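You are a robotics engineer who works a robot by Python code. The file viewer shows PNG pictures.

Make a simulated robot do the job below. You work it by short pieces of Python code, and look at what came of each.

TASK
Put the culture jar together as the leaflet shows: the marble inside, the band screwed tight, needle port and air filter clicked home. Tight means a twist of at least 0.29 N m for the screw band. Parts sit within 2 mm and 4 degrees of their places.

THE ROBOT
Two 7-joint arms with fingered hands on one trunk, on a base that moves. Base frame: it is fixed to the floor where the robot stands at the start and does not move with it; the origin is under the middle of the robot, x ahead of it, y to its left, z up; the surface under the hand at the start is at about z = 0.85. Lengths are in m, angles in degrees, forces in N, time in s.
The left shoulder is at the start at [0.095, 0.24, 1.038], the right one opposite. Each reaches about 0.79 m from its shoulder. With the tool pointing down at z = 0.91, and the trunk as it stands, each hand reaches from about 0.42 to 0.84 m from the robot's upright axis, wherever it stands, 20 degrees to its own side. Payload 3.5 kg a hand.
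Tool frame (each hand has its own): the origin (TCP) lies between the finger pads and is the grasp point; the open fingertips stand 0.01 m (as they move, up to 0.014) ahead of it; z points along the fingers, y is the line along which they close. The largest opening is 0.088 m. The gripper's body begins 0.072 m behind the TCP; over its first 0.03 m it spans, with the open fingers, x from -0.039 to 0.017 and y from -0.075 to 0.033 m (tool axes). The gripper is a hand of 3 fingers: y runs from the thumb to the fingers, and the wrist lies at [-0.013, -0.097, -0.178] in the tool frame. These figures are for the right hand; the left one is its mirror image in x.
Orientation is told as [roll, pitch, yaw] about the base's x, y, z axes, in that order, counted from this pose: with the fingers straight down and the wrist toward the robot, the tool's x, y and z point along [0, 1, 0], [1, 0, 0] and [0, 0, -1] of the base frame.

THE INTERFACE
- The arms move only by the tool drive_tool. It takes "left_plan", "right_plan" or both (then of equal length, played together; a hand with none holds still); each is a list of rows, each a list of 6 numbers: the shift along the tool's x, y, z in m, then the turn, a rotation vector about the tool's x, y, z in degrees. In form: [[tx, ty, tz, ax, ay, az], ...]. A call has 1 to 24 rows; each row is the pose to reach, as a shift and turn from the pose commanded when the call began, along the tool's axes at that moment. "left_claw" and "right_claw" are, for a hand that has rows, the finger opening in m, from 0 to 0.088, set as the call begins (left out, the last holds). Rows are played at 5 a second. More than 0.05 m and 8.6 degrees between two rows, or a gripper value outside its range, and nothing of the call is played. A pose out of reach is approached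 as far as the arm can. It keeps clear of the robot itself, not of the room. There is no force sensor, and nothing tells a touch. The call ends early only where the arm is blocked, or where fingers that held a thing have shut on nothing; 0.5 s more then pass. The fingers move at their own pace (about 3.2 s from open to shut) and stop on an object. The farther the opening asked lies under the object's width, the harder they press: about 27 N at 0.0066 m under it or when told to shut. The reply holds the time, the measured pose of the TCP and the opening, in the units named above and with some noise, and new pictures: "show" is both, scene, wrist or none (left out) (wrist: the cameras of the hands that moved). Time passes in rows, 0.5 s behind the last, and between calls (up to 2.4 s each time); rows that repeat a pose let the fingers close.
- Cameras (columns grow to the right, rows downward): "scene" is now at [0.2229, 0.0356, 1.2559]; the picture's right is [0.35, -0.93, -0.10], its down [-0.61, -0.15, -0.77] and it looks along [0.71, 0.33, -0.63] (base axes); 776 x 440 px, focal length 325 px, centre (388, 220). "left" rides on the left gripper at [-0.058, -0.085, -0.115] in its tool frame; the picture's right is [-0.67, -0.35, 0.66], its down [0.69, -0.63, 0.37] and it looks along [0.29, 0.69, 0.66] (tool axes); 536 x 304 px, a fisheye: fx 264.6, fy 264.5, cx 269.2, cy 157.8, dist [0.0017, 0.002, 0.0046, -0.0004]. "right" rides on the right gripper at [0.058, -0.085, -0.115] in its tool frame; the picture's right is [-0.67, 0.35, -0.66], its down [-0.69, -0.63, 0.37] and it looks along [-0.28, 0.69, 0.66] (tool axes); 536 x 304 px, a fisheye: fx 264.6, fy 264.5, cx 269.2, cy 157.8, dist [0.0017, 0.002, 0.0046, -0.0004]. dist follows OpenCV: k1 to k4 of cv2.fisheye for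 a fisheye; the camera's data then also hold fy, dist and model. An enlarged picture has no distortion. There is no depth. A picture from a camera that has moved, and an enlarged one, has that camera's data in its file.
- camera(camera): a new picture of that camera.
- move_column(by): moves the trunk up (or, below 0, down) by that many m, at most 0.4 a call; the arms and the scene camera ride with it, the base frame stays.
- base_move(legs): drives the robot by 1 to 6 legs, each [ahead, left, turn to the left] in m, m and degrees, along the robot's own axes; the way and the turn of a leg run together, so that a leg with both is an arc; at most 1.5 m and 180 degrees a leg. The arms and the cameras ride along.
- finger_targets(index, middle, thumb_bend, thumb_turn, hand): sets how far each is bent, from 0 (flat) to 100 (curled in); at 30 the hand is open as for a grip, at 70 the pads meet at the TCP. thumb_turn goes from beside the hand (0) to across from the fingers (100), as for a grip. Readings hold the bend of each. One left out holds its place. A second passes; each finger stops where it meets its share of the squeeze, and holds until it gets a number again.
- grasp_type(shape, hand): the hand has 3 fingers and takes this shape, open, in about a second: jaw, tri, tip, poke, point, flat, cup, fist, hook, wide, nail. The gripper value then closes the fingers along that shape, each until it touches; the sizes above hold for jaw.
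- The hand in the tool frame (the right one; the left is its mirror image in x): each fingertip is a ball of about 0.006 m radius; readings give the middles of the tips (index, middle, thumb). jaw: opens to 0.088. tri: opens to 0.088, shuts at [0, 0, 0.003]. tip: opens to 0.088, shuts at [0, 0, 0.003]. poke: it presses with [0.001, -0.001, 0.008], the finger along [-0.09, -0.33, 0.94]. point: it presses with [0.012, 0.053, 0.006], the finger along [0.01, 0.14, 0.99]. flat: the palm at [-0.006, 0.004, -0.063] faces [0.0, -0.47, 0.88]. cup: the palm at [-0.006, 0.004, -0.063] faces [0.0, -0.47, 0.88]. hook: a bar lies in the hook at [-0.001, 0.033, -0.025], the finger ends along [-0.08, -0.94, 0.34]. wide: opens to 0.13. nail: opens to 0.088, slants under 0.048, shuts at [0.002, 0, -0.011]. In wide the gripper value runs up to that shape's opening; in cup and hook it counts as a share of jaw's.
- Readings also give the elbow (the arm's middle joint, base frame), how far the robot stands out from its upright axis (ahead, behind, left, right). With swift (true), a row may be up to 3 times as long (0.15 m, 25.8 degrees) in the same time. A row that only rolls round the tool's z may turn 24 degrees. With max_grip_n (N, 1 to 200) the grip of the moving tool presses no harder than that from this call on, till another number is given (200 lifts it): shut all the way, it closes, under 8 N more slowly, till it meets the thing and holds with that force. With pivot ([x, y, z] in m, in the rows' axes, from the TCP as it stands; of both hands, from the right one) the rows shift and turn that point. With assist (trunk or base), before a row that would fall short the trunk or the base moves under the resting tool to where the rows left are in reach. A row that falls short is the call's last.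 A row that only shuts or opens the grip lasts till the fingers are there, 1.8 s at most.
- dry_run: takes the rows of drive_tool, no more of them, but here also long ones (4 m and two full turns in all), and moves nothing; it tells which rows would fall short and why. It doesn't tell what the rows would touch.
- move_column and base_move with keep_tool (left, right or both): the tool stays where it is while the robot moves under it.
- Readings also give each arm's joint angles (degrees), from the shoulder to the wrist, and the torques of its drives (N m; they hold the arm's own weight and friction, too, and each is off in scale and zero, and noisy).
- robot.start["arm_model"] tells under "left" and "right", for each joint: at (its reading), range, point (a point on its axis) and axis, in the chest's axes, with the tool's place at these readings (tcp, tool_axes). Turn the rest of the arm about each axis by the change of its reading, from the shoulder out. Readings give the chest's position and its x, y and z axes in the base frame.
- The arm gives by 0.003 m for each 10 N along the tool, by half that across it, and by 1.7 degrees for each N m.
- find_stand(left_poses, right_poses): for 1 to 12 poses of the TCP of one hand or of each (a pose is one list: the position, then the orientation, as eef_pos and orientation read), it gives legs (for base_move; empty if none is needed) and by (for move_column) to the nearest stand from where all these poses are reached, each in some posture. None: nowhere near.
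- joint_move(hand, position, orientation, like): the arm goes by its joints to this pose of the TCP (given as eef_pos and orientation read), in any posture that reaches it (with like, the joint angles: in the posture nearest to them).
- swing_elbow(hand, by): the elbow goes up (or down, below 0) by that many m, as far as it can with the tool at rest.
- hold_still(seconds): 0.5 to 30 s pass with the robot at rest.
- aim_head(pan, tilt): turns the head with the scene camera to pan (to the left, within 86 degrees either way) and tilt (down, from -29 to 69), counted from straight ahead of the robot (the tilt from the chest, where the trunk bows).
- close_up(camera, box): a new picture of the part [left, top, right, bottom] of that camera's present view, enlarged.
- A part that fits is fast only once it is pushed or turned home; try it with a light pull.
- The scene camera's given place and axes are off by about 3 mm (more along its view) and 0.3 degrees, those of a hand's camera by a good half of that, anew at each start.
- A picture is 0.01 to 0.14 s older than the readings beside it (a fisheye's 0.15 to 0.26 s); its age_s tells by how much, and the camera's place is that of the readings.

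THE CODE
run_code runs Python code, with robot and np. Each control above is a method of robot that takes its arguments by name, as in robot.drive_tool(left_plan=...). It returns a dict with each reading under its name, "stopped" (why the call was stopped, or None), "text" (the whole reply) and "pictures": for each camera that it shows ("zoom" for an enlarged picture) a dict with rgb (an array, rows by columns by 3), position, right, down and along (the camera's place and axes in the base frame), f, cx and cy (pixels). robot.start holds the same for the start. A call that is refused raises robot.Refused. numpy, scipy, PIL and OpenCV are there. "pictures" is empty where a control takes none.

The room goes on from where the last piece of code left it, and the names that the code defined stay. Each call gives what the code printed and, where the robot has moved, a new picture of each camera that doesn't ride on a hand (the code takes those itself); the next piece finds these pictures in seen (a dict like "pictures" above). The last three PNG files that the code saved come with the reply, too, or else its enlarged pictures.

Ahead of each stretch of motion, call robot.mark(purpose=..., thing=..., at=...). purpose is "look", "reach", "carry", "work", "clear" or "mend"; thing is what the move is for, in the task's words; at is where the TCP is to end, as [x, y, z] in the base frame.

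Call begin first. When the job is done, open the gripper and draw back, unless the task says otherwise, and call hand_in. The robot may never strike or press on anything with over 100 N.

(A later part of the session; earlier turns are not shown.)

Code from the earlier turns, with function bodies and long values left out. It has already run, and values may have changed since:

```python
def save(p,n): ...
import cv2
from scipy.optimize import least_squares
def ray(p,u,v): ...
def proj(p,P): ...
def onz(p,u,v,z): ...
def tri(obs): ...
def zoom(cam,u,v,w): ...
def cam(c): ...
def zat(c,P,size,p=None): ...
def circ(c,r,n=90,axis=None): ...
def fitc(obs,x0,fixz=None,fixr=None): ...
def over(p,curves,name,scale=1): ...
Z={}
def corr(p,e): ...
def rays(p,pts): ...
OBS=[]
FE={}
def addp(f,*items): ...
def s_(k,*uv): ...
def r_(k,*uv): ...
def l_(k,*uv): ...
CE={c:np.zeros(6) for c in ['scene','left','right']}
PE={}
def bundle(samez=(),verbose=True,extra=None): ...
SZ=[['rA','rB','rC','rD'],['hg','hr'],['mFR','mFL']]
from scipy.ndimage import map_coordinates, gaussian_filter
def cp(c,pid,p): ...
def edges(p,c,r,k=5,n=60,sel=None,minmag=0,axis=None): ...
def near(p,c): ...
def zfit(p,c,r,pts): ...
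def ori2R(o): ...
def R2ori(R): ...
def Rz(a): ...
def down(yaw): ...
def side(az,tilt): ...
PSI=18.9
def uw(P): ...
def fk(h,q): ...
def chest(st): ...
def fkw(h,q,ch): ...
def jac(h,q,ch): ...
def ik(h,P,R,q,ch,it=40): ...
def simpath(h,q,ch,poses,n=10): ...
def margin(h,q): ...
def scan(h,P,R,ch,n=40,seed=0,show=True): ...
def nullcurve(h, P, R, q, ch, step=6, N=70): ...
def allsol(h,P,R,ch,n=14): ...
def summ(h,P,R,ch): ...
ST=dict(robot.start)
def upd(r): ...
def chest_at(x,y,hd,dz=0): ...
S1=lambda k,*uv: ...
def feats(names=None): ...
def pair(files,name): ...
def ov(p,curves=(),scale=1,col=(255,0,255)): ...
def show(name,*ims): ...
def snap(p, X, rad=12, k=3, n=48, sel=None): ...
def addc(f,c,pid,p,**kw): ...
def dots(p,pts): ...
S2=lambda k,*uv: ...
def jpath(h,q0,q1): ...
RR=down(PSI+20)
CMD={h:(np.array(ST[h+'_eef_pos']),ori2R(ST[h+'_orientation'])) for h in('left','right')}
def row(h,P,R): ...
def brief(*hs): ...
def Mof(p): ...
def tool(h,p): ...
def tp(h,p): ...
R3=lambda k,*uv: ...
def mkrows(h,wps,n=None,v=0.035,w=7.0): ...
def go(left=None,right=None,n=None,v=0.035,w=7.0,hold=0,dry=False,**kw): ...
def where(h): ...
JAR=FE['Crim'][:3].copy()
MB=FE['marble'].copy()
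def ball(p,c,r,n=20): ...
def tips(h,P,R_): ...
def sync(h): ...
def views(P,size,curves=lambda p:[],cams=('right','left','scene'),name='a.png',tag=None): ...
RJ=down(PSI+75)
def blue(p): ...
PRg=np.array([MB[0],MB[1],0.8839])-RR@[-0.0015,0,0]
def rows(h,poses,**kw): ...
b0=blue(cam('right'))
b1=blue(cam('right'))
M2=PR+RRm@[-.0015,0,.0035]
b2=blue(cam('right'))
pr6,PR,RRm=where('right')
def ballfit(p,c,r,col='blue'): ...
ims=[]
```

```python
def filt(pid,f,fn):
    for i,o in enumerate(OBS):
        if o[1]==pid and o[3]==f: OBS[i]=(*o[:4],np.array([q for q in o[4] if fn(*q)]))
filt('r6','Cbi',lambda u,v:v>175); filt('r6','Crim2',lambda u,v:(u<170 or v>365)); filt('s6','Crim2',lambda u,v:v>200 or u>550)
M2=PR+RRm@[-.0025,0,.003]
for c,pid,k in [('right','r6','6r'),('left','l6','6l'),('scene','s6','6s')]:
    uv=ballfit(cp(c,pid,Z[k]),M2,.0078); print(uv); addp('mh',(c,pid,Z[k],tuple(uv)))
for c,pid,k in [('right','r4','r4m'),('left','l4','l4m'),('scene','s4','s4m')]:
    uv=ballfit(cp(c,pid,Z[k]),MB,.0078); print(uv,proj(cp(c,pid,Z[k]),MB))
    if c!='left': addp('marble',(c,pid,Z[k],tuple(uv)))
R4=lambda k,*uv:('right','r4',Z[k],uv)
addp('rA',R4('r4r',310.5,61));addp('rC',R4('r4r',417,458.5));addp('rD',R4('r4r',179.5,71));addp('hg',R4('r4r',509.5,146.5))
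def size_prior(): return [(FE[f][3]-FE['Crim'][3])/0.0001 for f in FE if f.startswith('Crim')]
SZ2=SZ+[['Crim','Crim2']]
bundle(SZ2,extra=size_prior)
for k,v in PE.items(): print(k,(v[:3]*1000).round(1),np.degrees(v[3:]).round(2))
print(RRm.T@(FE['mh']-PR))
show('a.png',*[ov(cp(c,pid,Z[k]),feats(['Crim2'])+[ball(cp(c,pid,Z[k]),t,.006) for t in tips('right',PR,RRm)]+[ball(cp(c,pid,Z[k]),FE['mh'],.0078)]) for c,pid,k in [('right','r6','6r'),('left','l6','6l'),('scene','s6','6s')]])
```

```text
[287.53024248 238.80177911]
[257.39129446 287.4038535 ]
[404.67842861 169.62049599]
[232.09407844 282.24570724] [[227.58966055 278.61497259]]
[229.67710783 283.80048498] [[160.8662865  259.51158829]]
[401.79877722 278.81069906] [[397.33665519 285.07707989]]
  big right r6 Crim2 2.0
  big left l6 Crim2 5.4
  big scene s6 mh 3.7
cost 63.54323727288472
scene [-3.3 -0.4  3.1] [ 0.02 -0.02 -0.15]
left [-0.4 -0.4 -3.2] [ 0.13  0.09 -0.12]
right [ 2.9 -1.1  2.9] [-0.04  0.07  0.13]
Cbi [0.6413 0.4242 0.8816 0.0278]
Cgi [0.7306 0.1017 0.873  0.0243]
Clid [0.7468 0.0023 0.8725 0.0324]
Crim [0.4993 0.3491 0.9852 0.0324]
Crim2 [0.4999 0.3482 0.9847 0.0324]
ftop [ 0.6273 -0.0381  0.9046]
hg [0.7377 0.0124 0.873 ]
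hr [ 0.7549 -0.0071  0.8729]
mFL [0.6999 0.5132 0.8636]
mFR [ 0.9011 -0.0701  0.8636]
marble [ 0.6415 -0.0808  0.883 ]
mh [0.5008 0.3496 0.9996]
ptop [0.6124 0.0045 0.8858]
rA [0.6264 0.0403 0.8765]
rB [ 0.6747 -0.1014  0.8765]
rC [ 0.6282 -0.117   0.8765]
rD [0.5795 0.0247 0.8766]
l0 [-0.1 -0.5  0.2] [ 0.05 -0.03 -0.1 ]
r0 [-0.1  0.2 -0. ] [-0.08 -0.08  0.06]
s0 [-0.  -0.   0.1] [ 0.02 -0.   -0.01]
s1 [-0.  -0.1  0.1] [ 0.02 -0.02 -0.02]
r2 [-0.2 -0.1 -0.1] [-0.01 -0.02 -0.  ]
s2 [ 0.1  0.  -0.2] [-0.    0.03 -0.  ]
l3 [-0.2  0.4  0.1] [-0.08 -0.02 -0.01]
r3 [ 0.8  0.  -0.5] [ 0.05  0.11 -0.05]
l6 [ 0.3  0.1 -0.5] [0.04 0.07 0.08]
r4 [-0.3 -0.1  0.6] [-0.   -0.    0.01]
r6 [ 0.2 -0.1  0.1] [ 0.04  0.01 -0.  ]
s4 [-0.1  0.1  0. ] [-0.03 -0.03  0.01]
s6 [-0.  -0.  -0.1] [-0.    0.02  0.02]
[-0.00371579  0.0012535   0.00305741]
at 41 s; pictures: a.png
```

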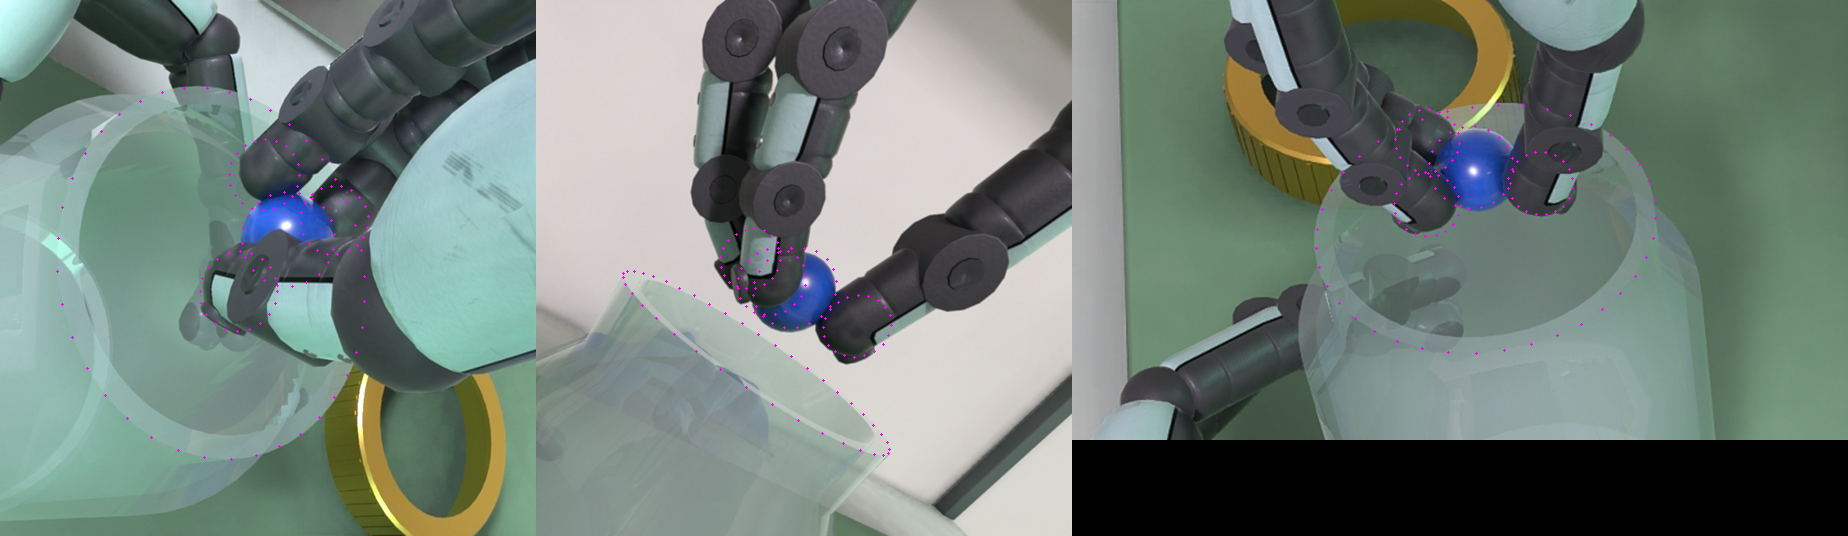

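```python
def nrm(X): 
    n=np.array([X[4],X[5],1.]) if len(X)>4 else np.array([0,0,1.]); return n/np.linalg.norm(n)
def cres(pc,uv,X):
    d=rays(pc,uv); N=nrm(X); t=((X[:3]-pc['position'])@N)/(d@N); P=pc['position']+d*t[:,None]
    # nearest point of the circle to each ray (robust at grazing views)
    C=circ_(X,180); v=C-pc['position']; v/=np.linalg.norm(v,axis=1)[:,None]
    j=(d@v.T).argmax(1); a=v[j]; tg=v[(j+1)%180]-v[j-1]; nb=np.where(((d-a)*tg).sum(1)>0,(j+1)%180,j-1); sg_=np.where(((d-a)*tg).sum(1)>0,1,-1)
    m=np.cross(a,v[nb])*sg_[:,None]; m/=np.linalg.norm(m,axis=1)[:,None]
    return (d*m).sum(1)
_A=np.linspace(0,2*np.pi,180,endpoint=False)
def circ_(X,n=60,dz=0,r=None):
    N=nrm(X); e1=np.cross([0,1,0],N); e1/=np.linalg.norm(e1); e2=np.cross(N,e1); a=np.linspace(0,2*np.pi,n,endpoint=False)
    return np.array(X[:3])+dz*N+(r or X[3])*(np.outer(np.cos(a),e1)+np.outer(np.sin(a),e2))
def feats(names=None): return [circ_(X,40) if f[0]=='C' else X[None] for f,X in FE.items() if not names or f in names]
from scipy.sparse import lil_matrix
def PEs(q): return np.array([.0008]*3+[.0008]*3) if q[0]!='s' else np.array([.0004]*3+[.0005]*3)
def bundle(samez=(),verbose=True):
    fs=sorted({o[3] for o in OBS}); pids=sorted({o[1] for o in OBS}); cams=list(CE)
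    for f in fs:
        if f not in FE: FE[f]=tri([(o[2],*o[4]) for o in OBS if o[3]==f])[0]
    for q in pids: PE.setdefault(q,np.zeros(6))
    keys=[(CE,c) for c in cams]+[(PE,q) for q in pids]+[(FE,f) for f in fs]; idx={};i=0
    for d,k in keys: idx[k]=(d,i); i+=len(d[k])
    N=i; terms=[]
    for c in cams: terms.append(([c],lambda c=c:CE[c]/((1 if c=='scene' else 0.6)*np.array([.003,.003,.005,.0052,.0052,.0052])),None))
    for q in pids: terms.append(([q],lambda q=q:PE[q]/PEs(q),None))
    def ob(c,q,p,f,uv):
        pc=corr(p,CE[c]+PE[q]); X=FE[f]
        if f[0]=='C': return cres(pc,uv,X)/0.0008*min(1,np.sqrt(8/len(uv)))
        v=X-pc['position']; return (v/np.linalg.norm(v)-rays(pc,uv)[0])/0.0007
    for o in OBS: terms.append(([o[0],o[1],o[3]],lambda o=o:ob(*o),(o[1],o[3])))
    for g in samez: terms.append((g,lambda g=g:(np.array([FE[f][2] for f in g])-np.mean([FE[f][2] for f in g]))/0.0002,None))
    rs=[f for f in fs if f.startswith('Crim')]; terms.append((rs,lambda:np.array([(FE[f][3]-FE['Crim'][3])/0.0001 for f in rs]),None))
    for it in range(6):
        H=np.eye(N)*1e2; g=np.zeros(N); cost=0
        for ks,fn,nm in terms:
            r0=fn(); w=1/np.sqrt(1+(r0/1.5)**2) if nm else np.ones(len(r0)); cols=[];Jm=[]
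            for k in ks:
                d,i0=idx[k]
                for j in range(len(d[k])):
                    d[k][j]+=1e-6; Jm.append((fn()-r0)/1e-6); d[k][j]-=1e-6; cols.append(i0+j)
            Jm=np.array(Jm).T; H[np.ix_(cols,cols)]+=Jm.T@(Jm*w[:,None]); g[cols]+=Jm.T@(w*r0); cost+=(w*r0**2).sum()
            if it==5 and nm and np.linalg.norm(r0)>2: print('  big',nm,np.linalg.norm(r0).round(1))
        dx=-np.linalg.solve(H,g)
        for k,(d,i0) in idx.items(): d[k]=d[k]+dx[i0:i0+len(d[k])]
    if verbose:
        print('cost',cost)
        for c in cams: print(c,(CE[c][:3]*1000).round(1),np.degrees(CE[c][3:]).round(2))
        for f in fs: print(f,FE[f].round(4))
        for k,v in PE.items(): print(k,(v[:3]*1000).round(1),np.degrees(v[3:]).round(2))
FE['Crim2']=np.r_[FE['Crim2'][:4],0,0]
OBS[:]=[o for o in OBS if not(o[1]=='s4')]
bundle(SZ)
def tv(h,pid,p): return tool(h,corr(p,PE[pid]))
PR,RRm=tv('right','r6',Z['6r']); print(PR,CMD['right'][0],RRm.T@(FE['mh']-PR))
print(tv('right','r4',Z['r4r'])[0],tv('right','r3',Z['r3r'])[0])
show('a.png',*[ov(cp(c,pid,Z[k]),feats(['Crim2'])+[ball(cp(c,pid,Z[k]),t,.006) for t in tips('right',PR,RRm)]+[ball(cp(c,pid,Z[k]),FE['mh'],.0078)]) for c,pid,k in [('right','r6','6r'),('left','l6','6l'),('scene','s6','6s')]])
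```

```text
big ('l3', 'Crim') 2.1
  big ('r6', 'Crim2') 2.4
  big ('l6', 'Crim2') 4.8
  big ('l6', 'mh') 2.5
  big ('s6', 'mh') 3.6
cost 98.02143586695426
scene [-3.2 -0.1  3.6] [ 0.01 -0.02 -0.18]
left [-0.3 -0.4 -3. ] [ 0.05  0.04 -0.18]
right [ 2.6 -0.9  3.4] [-0.04  0.05  0.12]
Cbi [0.6412 0.4243 0.8808 0.0278]
Cgi [0.7308 0.1019 0.8722 0.0243]
Clid [0.747  0.0024 0.8717 0.0324]
Crim [0.4992 0.3491 0.9847 0.0325]
Crim2 [0.4997 0.3483 0.9841 0.0324 0.0087 0.0016]
ftop [ 0.6276 -0.038   0.9038]
hg [0.738  0.0126 0.8721]
hr [ 0.7553 -0.007   0.8721]
mFL [0.7003 0.5139 0.8623]
mFR [ 0.9021 -0.0701  0.8623]
marble [ 0.6419 -0.0807  0.8821]
mh [0.5007 0.3498 0.999 ]
ptop [0.6126 0.0046 0.8851]
rA [0.6266 0.0404 0.8758]
rB [ 0.6751 -0.1013  0.8758]
rC [ 0.6285 -0.117   0.8758]
rD [0.5797 0.0249 0.8758]
l0 [ 0.2 -1.   0.1] [ 0.04  0.01 -0.04]
r0 [-0.4  0.2 -0.1] [-0.05 -0.04  0.05]
s0 [-0.1 -0.   0.2] [ 0. -0.  0.]
s1 [-0.1 -0.1  0.1] [ 0.   -0.01 -0.01]
r2 [-0.4  0.  -0.1] [ 0.   -0.   -0.02]
s2 [ 0.1  0.1 -0.1] [-0.    0.01  0.  ]
l3 [-0.4  0.7  0.1] [-0.02 -0.03  0.01]
r3 [ 1.3 -0.1 -0.4] [ 0.03  0.04 -0.02]
l6 [ 0.1  0.2 -0.4] [-0.02  0.02  0.01]
r4 [-0.3 -0.1  0.7] [-0.    0.    0.01]
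r6 [ 0.2 -0.3  0.2] [ 0.02  0.01 -0.  ]
s4 [-0.1  0.1  0. ] [-0.03 -0.03  0.01]
s6 [ 0.   0.  -0.1] [-0.    0.01  0.  ]
[0.4971533  0.34847321 1.00281614] [0.49828485 0.34944317 1.00348702] [-0.00366606  0.00105665  0.00378145]
[ 0.63882762 -0.08043259  0.90827829] [ 0.64123465 -0.08163119  0.97039648]
at 41 s; pictures: a.png
```

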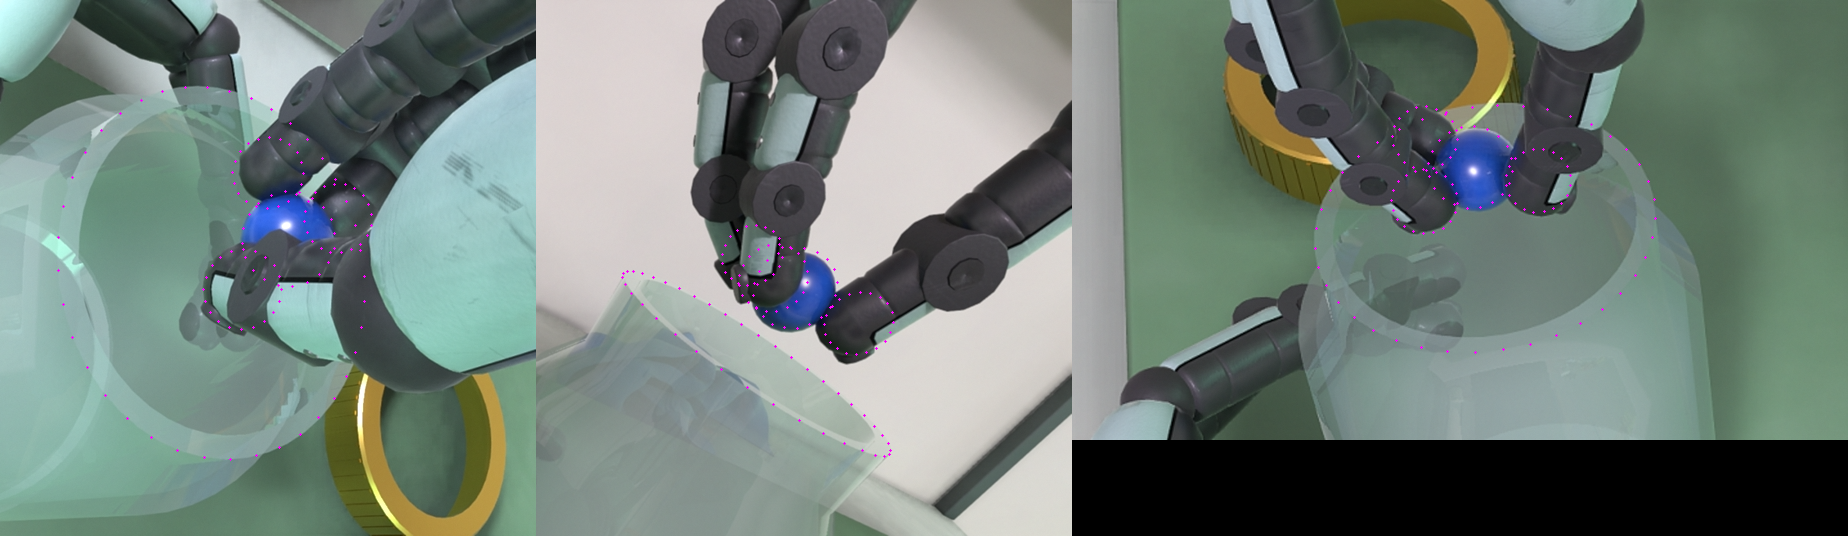

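```python
OBS[:]=[o for o in OBS if not(o[1]=='l6' and o[3] in('mh','Crim2'))]
CMD['right']=(PR.copy(),RJ)
JAR=FE['Crim2'][:3].copy()
Pin=PR+[0,0,-0.019]
robot.mark(purpose='carry',thing='marble',at=Pin.round(3).tolist())
go(right=[(Pin,RJ)],n=3)
rows('right',[(Pin,RJ)],right_claw=0.019); brief('right')
pl7,PL,RLm=where('left');pr7,PR,RRm=where('right')
V=views(JAR-[0,0,.05],0.19,lambda p:feats(['Crim2']))
```

```text
["right joints allow a turn about the tool's z of: [100.0, -80.0]"]
right [0.4981, 0.3492, 0.9852] [-0.1, -0.1, 93.8] w 0.0205 q [59.9, 52.3, -37.8, 113.0, 102.6, -86.8, 26.0] tq [8.77, 4.54, 5.28, 1.31, -0.06, 0.07, 0.04] elbow [ 0.474 -0.186] 1.0716 tips [[0.005, 0.0158, 0.0049], [-0.0087, 0.0165, 0.0025], [0.0007, -0.0157, 0.0032]] bend [61.0, 60.0, 61.0, 100.0]
t 43.3 chest [0.0526, 0.1979, 1.156]
left cam-derived [0.4976 0.3531 0.9183] [-75.1    0.09  36.92] minus cmd mm [ 0.4  2.4 -0.1] deg [-0.14  0.01  0.02]
right cam-derived [0.4978 0.3487 0.9851] [-7.000e-02 -8.000e-02  9.374e+01] minus cmd mm [0.6 0.2 1.3] deg [ 0.08 -0.06 -0.16]
at 43 s; pictures: scene, a.png
```

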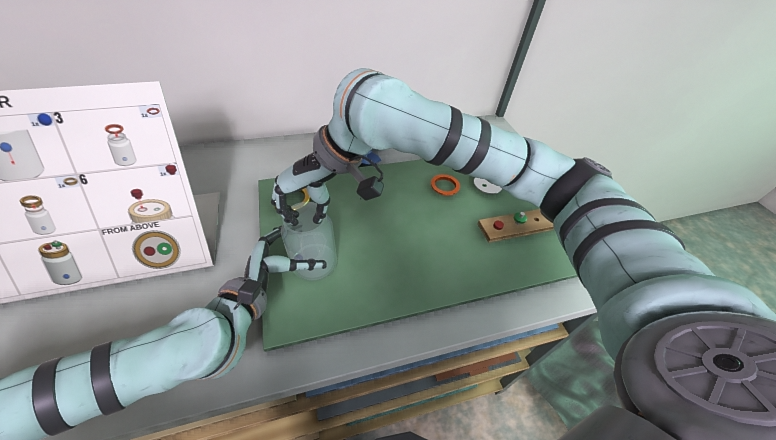

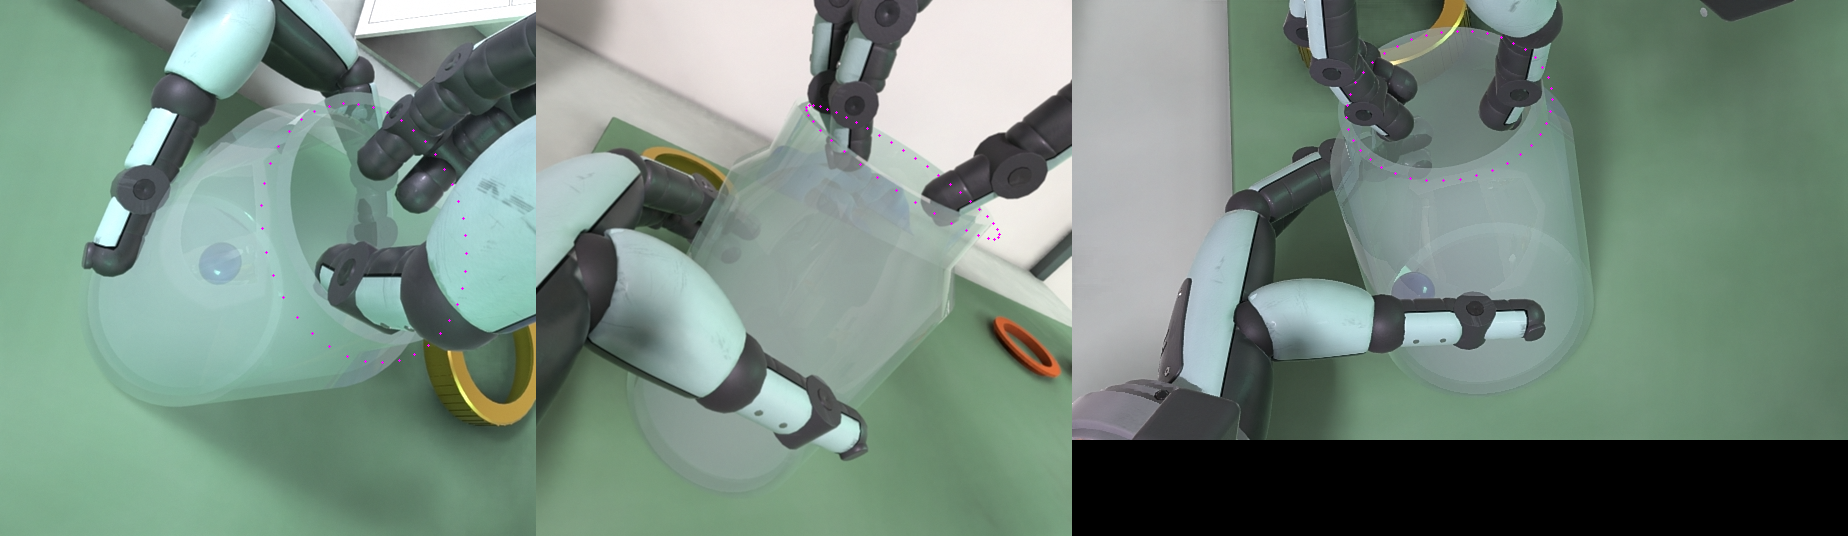

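```python
robot.mark(purpose='clear',thing='marble',at=(Pin+[0,0,.025]).round(3).tolist())
rows('right',[(Pin+[0,-0.001,z],RJ) for z in (.005,.014,.025)])
G=FE['Cgi'][:3].copy(); RG=down(PSI+50)
PG=np.array([G[0],G[1],G[2]-0.0015+0.004])-RG@[-0.001,0,0]
robot.mark(purpose='reach',thing='gasket ring',at=PG.round(3).tolist())
go(right=[(Pin+[0.04,-0.06,0.04],down(PSI+70)),(PG+[-0.02,0.02,0.07],RG),(PG+[0,0,0.02],RG)],right_claw=0.076); brief('right','left')
pr8,PR,RRm=where('right');pl8,PL,RLm=where('left')
V=views(G+[0,0,.005],0.12,lambda p:[ball(p,t,.006) for t in tips('right',PR,RRm)]+feats(['Cgi','Clid']),tag='8')
V=views(JAR,0.09,lambda p:feats(['Crim2']),cams=('left','scene'),name='b.png',tag='8j')
```

```text
["right joints allow a turn about the tool's z of: [130.0, -60.0]"]
right [0.7317, 0.1037, 0.8955] [-0.4, -0.1, 69.1] w 0.0773 q [34.7, 66.5, -16.4, 77.5, 111.1, -76.3, -15.6] tq [7.47, 11.68, 6.97, 2.87, 0.16, 0.17, 0.07] elbow [ 0.388 -0.277] 1.0567 tips [[0.006, 0.0434, 0.0036], [-0.0094, 0.0434, 0.0028], [0.0004, -0.0454, 0.0035]] bend [35.0, 36.0, 34.0, 98.0]
left [0.4989, 0.3513, 0.9189] [-75.0, 0.0, 37.1] w 0.079 q [64.4, 36.4, -83.1, 107.9, 141.5, 47.3, -16.6] tq [11.42, 2.41, 4.94, 2.63, -0.29, -0.13, -0.13] elbow [0.342 0.57 ] 1.0259 tips [[-0.0045, 0.0442, 0.0029], [0.0103, 0.0439, 0.0041], [0.0016, -0.0447, 0.0033]] bend [34.0, 35.0, 33.0, 98.0]
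t 48.5 chest [0.0525, 0.1964, 1.1548]
right cam-derived [0.7309 0.1034 0.8954] [-2.000e-01 -4.000e-02  6.905e+01] minus cmd mm [1.  1.1 0.7] deg [-0.04 -0.2   0.15]
left cam-derived [0.4974 0.3524 0.918 ] [-7.498e+01  4.000e-02  3.707e+01] minus cmd mm [ 0.1  1.6 -0.5] deg [-0.01  0.04  0.17]
at 49 s; pictures: scene, a.png, b.png
```

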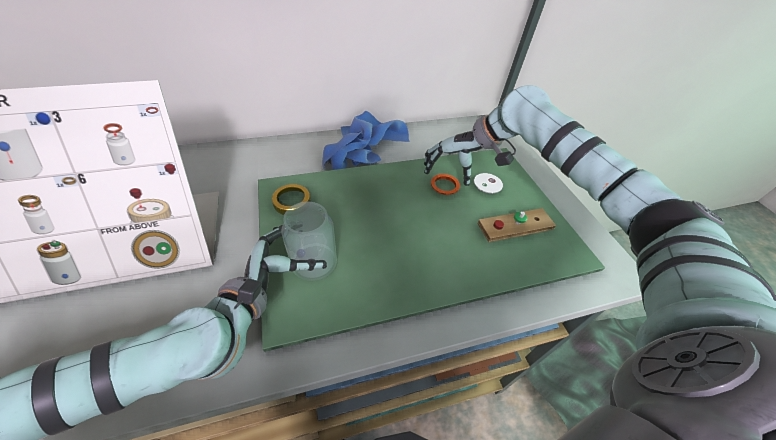

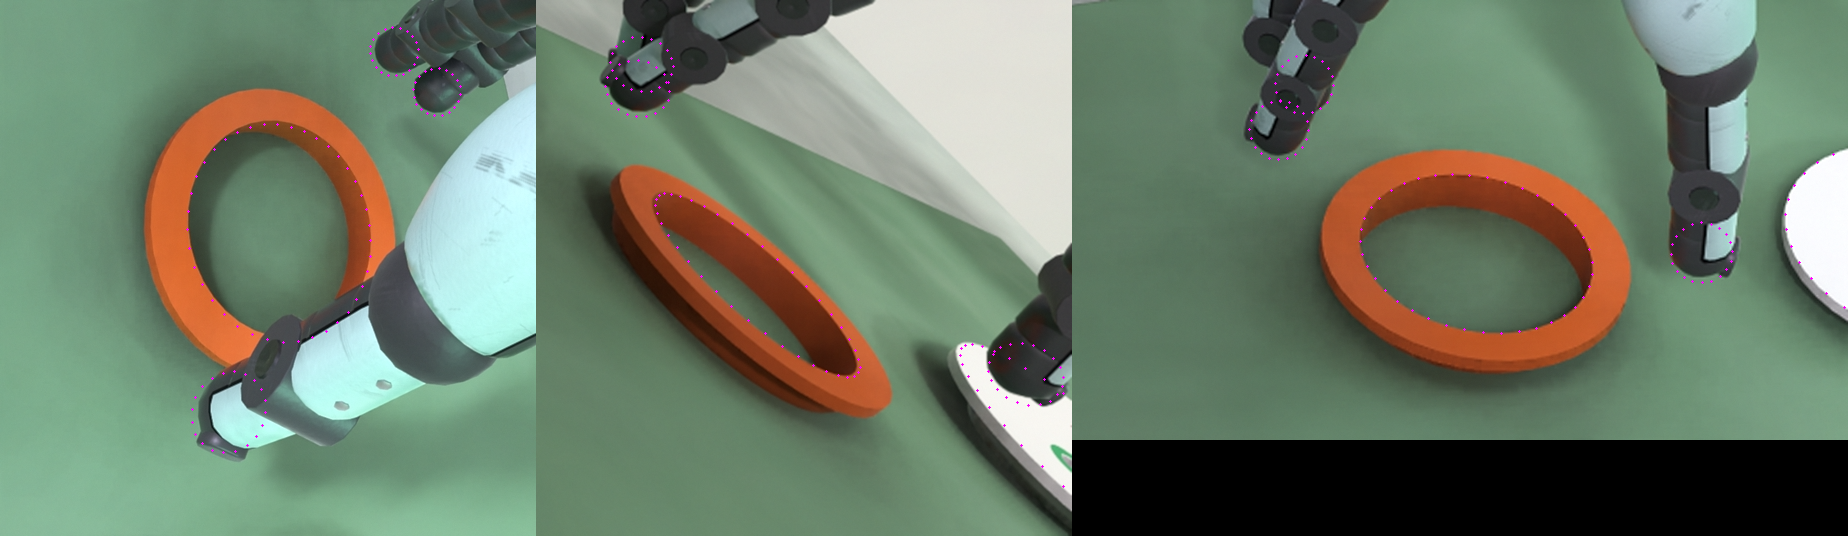

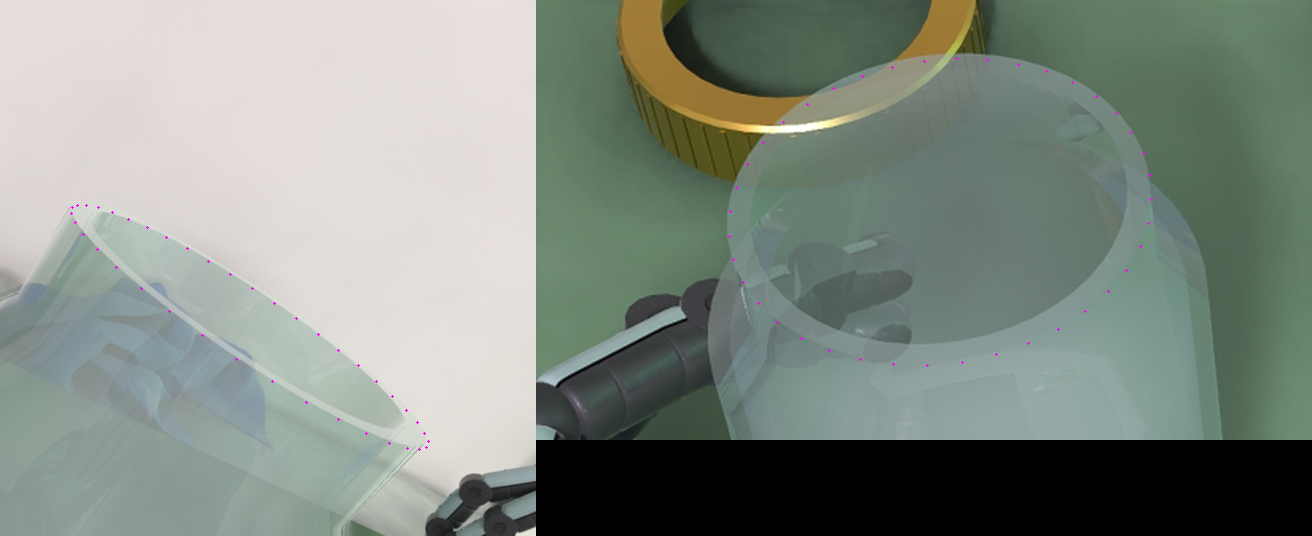

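```python
Z['8sr']=zoom('scene',495,207,135);Z['8rr']=zat('right',FE['ftop']-[0,0,.02],0.17)
a1=addc('Cgi','right','r8',Z['8r'],rad=8,sel=lambda P,uv:uv[1]<270 or uv[0]<250);addc('Cgi','left','l8',Z['8l'],rad=8);addc('Cgi','scene','s8',Z['8s'],rad=8);addc('Clid','scene','s8',Z['8sr'],rad=8)
addc('Cbi','scene','s8',Z['8js'],rad=8)
FE['Crim3']=FE['Crim2'][:4].copy(); a2=addc('Crim3','scene','s8',Z['8js'],rad=8)
OBS.append(('left','l8',Z['8jl'],'Crim3',np.array([(68,210),(83,238),(118,268),(170,312),(237,359),(307,400),(367,431),(420,447),(430,441)])))
bundle(SZ,verbose=False); print(CE['right'][:3]*1000,PE['r8'][:3]*1000,PE['l8'][:3]*1000,FE['Cgi'],FE['Crim3'],FE['mFL'])
PR,RRm=tv('right','r8',Z['8r']); print(PR,PR-CMD['right'][0])
G=FE['Cgi']; p=cp('left','l8',Z['8l'])
show('a.png',ov(p,[circ_(G,60,0,.0323),circ_(G,60,-.003,.0323),circ_(G,60,-.009,.027)]+[ball(p,t,.006) for t in tips('right',PR,RRm)],2),ov(cp('right','r8',Z['8rr']),feats()))
p=cp('scene','s8',Z['8js']); show('b.png',ov(p,[circ_(FE['Crim3']),circ_(FE['Crim3'],r=.0287)]),ov(cp('left','l8',Z['8jl']),[circ_(FE['Crim3']),circ_(FE['Crim3'],r=.0287)]))
```

```text
Cgi r8 36 (0, -4)
Cgi l8 48 (-3, -1)
Cgi s8 48 (0, 0)
Clid s8 45 (-1, -1)
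Cbi s8 23 (0, 1)
Crim3 s8 46 (-2, -4)
  big ('l3', 'Crim') 2.0
  big ('s6', 'mh') 2.1
  big ('l8', 'Crim3') 5.2
[ 2.13907275 -0.83419593  3.62313974] [ 0.01930526  0.53563611 -0.37688147] [ 0.50003479 -0.27645991  0.29549984] [0.73063985 0.10227466 0.87164962 0.02428277] [0.49910842 0.34853835 0.98493888 0.03248986] [0.70011754 0.51428164 0.86190493]
[0.73090553 0.10271357 0.89542432] [0.00101415 0.00044006 0.00073968]
at 49 s; pictures: a.png, b.png
```

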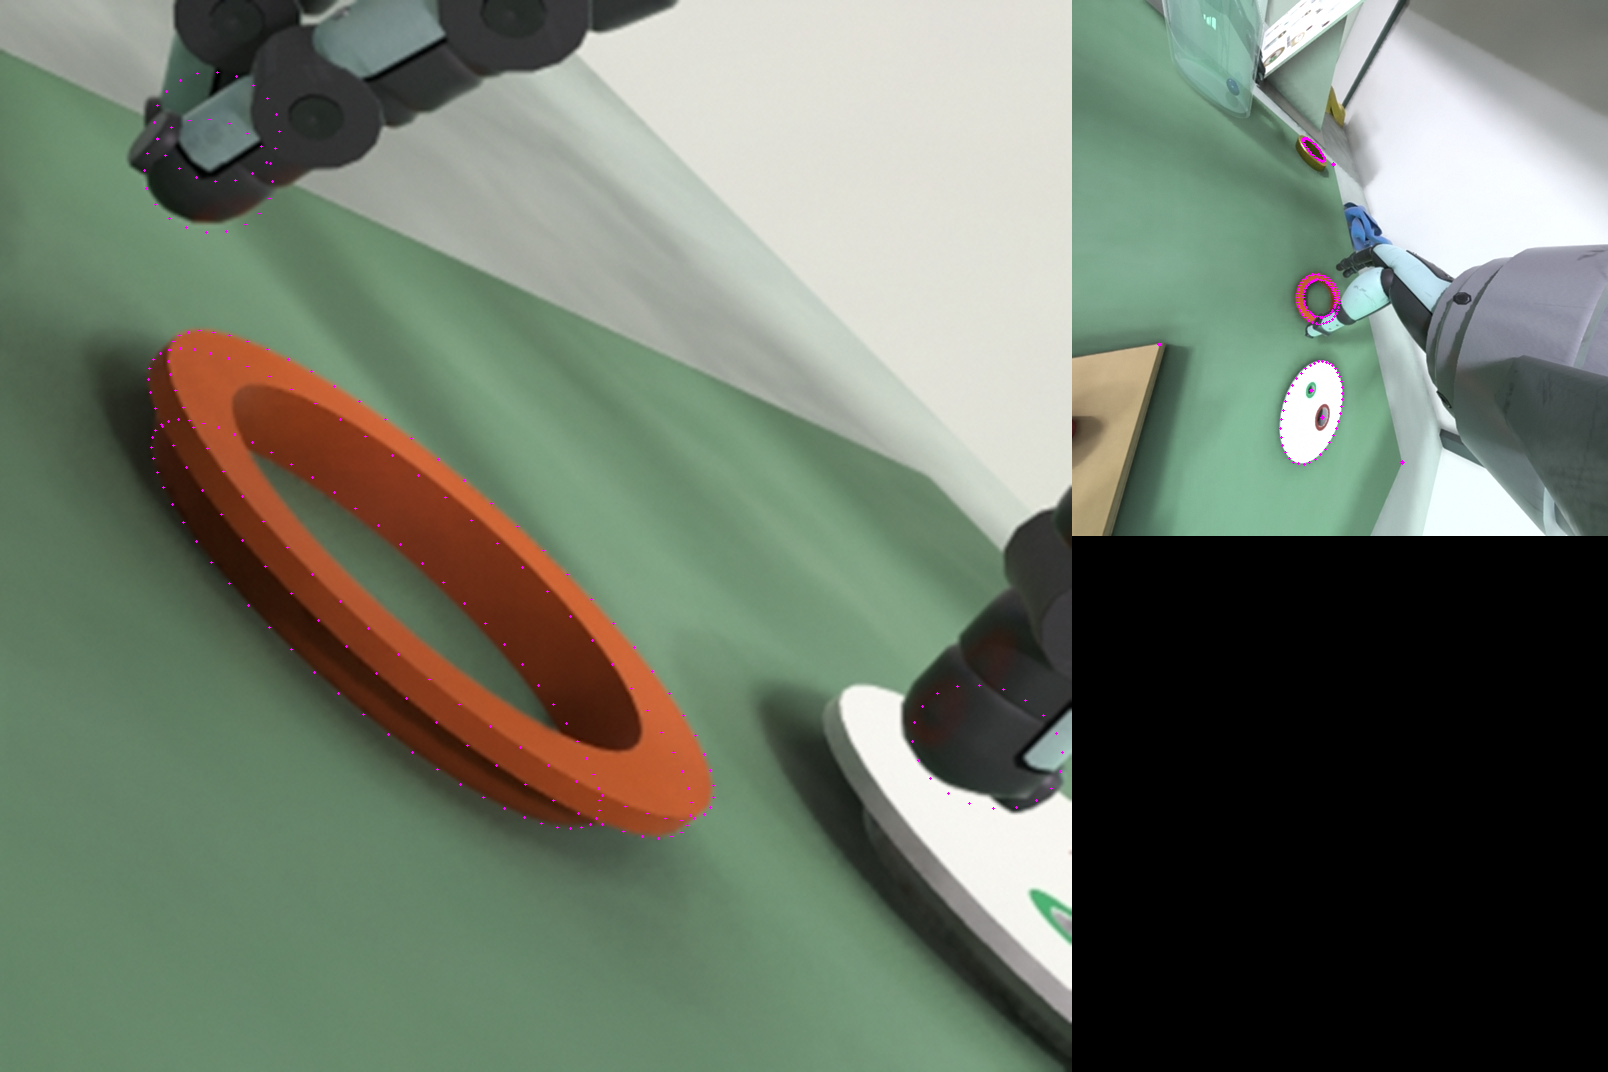

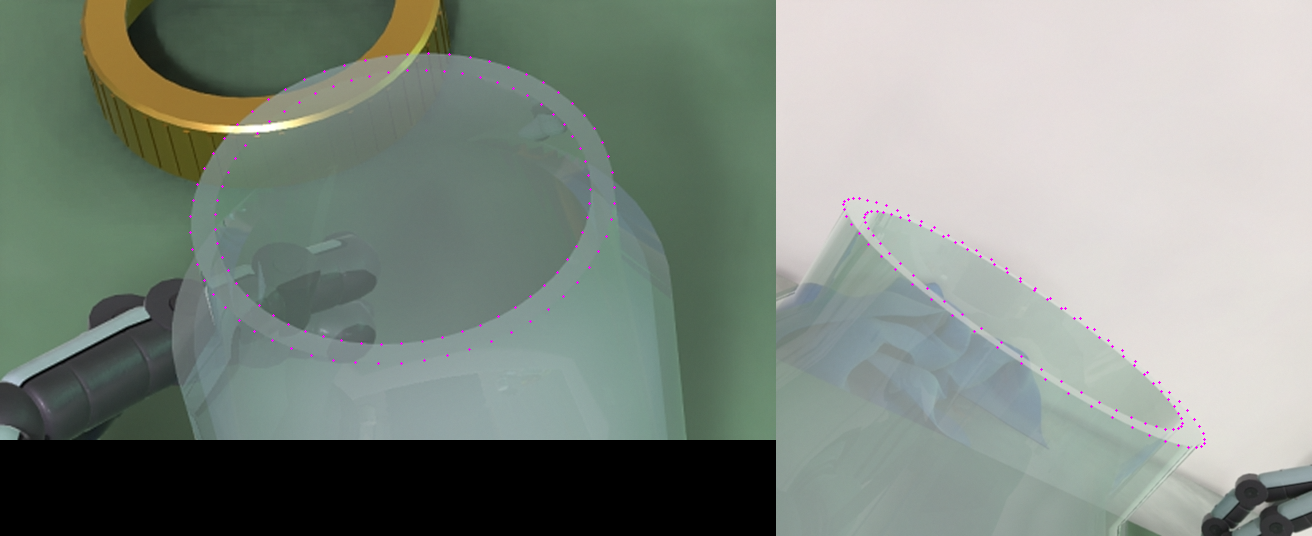

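```python
CMD['right']=(PR.copy(),RG)
PG=np.array([G[0],G[1],0.8733])-RG@[-0.001,0,0]
go(right=[(PG,RG)],n=4)
rows('right',[(PG,RG)],right_claw=0.0,max_grip_n=5); brief('right')
pr9,PR,RRm=where('right')
V=views(G[:3],0.11,lambda p:[ball(p,t,.006) for t in tips('right',PG,RG)]+feats(['Cgi']),tag='9')
```

```text
["right joints allow a turn about the tool's z of: [130.0, -60.0]"]
right [0.7307, 0.1033, 0.8731] [-0.2, -0.2, 69.2] w 0.0647 q [33.5, 64.6, -16.5, 76.2, 109.4, -74.4, -17.9] tq [7.91, 11.32, 6.77, 2.74, 0.19, 0.15, 0.06] elbow [ 0.387 -0.274] 1.0475 tips [[0.0051, 0.0335, 0.0048], [-0.0086, 0.0336, 0.0042], [0.0002, -0.0387, 0.0028]] bend [44.0, 44.0, 38.0, 99.0]
t 52.4 chest [0.0528, 0.1965, 1.1548]
right cam-derived [0.7314 0.1022 0.8741] [-0.26 -0.18 69.06] minus cmd mm [ 1.7 -0.4  0.8] deg [ 0.07 -0.31  0.16]
at 52 s; pictures: scene, a.png
```

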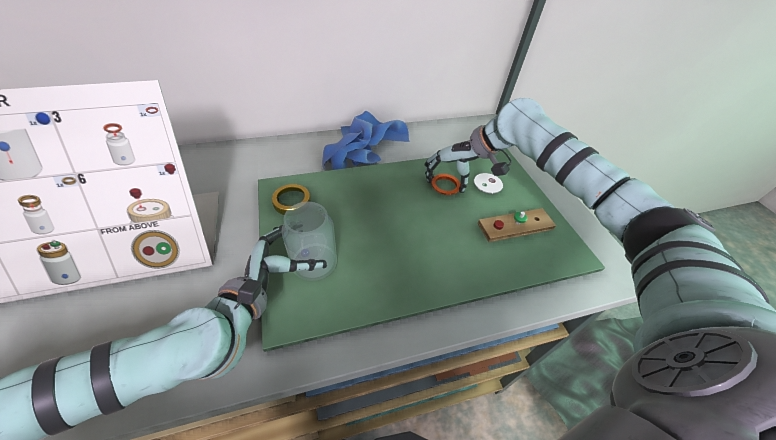

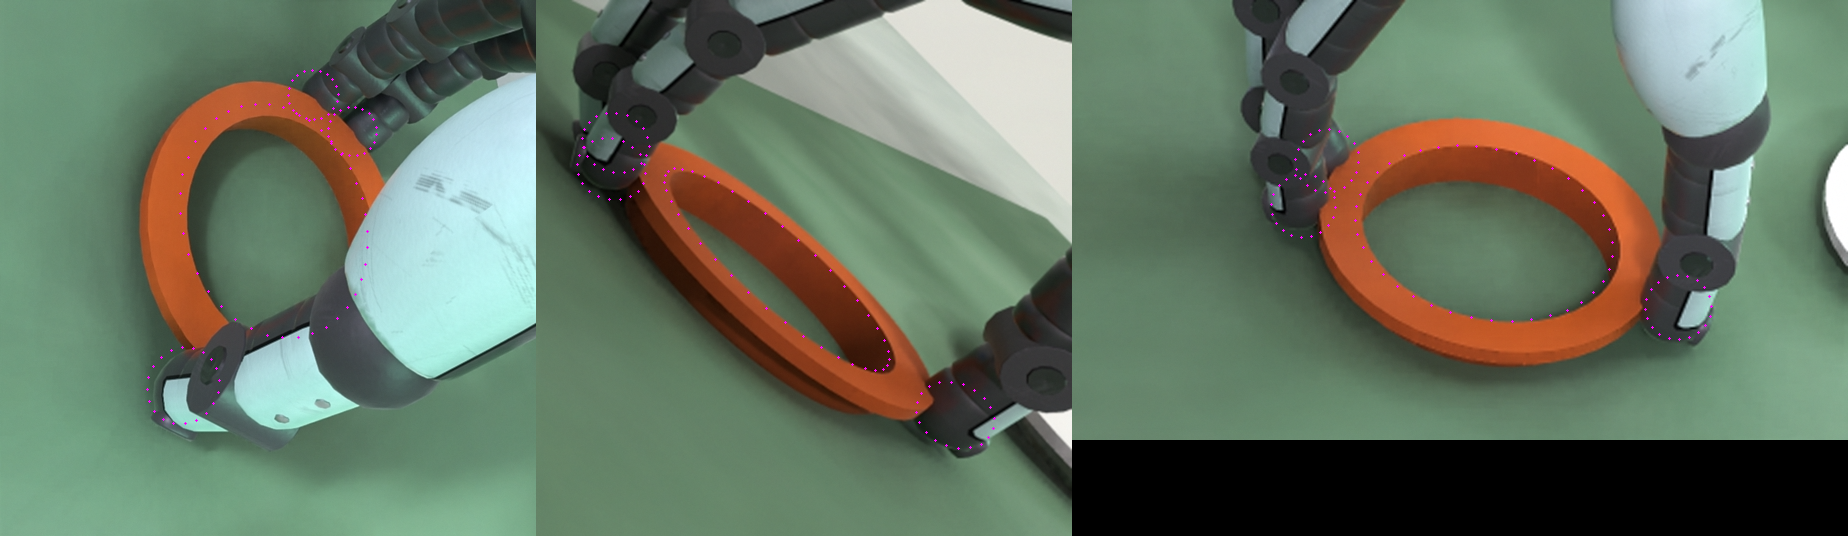

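```python
def colblob(p,kind,rad=75):
    im=p['rgb'].astype(int); r_,g_,b_=im[...,0],im[...,1],im[...,2]
    m={'orange':(r_>g_+50)&(r_>b_+70),'red':(r_>g_+35)&(r_>b_+30),'gold':(r_>b_+45)&(r_>=g_-3),'green':(g_>r_+75)}[kind]
    u,v=proj(p,tool('right',p)[0])[0]; yy,xx=np.nonzero(m); k=(xx-u)**2+(yy-v)**2<rad**2
    return int(k.sum()),(np.array([xx[k].mean(),yy[k].mean()]).round(1) if k.any() else np.zeros(2))
JAR=FE['Crim3'][:3].copy()
b0=colblob(cam('right'),'orange')
robot.mark(purpose='carry',thing='gasket ring',at=(JAR+[0,0,0.005]).round(3).tolist())
rows('right',[(PG+[0,0,z],RG) for z in (.003,.009,.017)]); b1=colblob(cam('right'),'orange'); print(b0,b1,ST['right_width'])
if np.linalg.norm(b0[1]-b1[1])<4 and not ST['stopped']:
    T=JAR+[0,0,0.020]-RJ@[-0.001,-0.002,0]
    go(right=[(PG+[-0.01,0.01,0.07],RG),(np.array([0.60,0.24,1.015]),down(PSI+65)),(T+[0.015,-0.015,0.014],RJ),(T,RJ)]); brief('right')
    pr,PR,RRm=where('right');where('left'); print(colblob(pr,'orange'))
    V=views(JAR+[0,0,.008],0.11,lambda p:feats(['Crim3']),tag='10')
```

```text
(2213, array([230. , 197.6])) (2457, array([233.3, 197.1])) 0.0622
["right joints allow a turn about the tool's z of: [100.0, -80.0]"]
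right [0.4987, 0.351, 1.0024] [-0.2, -0.1, 93.9] w 0.0611 q [63.2, 53.4, -38.5, 112.9, 105.4, -87.4, 27.3] tq [10.12, 5.46, 7.14, 1.28, -0.01, 0.13, 0.04] elbow [ 0.479 -0.184] 1.0878 tips [[0.0053, 0.0335, 0.0032], [-0.0085, 0.0329, 0.0035], [0.0002, -0.0387, 0.0028]] bend [45.0, 45.0, 40.0, 99.0]
t 57.8 chest [0.0542, 0.1976, 1.156]
right cam-derived [0.4983 0.35   1.0042] [-5.000e-02 -7.000e-02  9.374e+01] minus cmd mm [ 0.3 -0.4 -0.8] deg [ 0.07 -0.05 -0.16]
left cam-derived [0.4974 0.3525 0.9179] [-7.500e+01 -3.000e-02  3.701e+01] minus cmd mm [ 0.2  1.7 -0.6] deg [ 0.02 -0.02  0.11]
(2603, array([234.1, 197. ]))
at 58 s; pictures: scene, a.png
```

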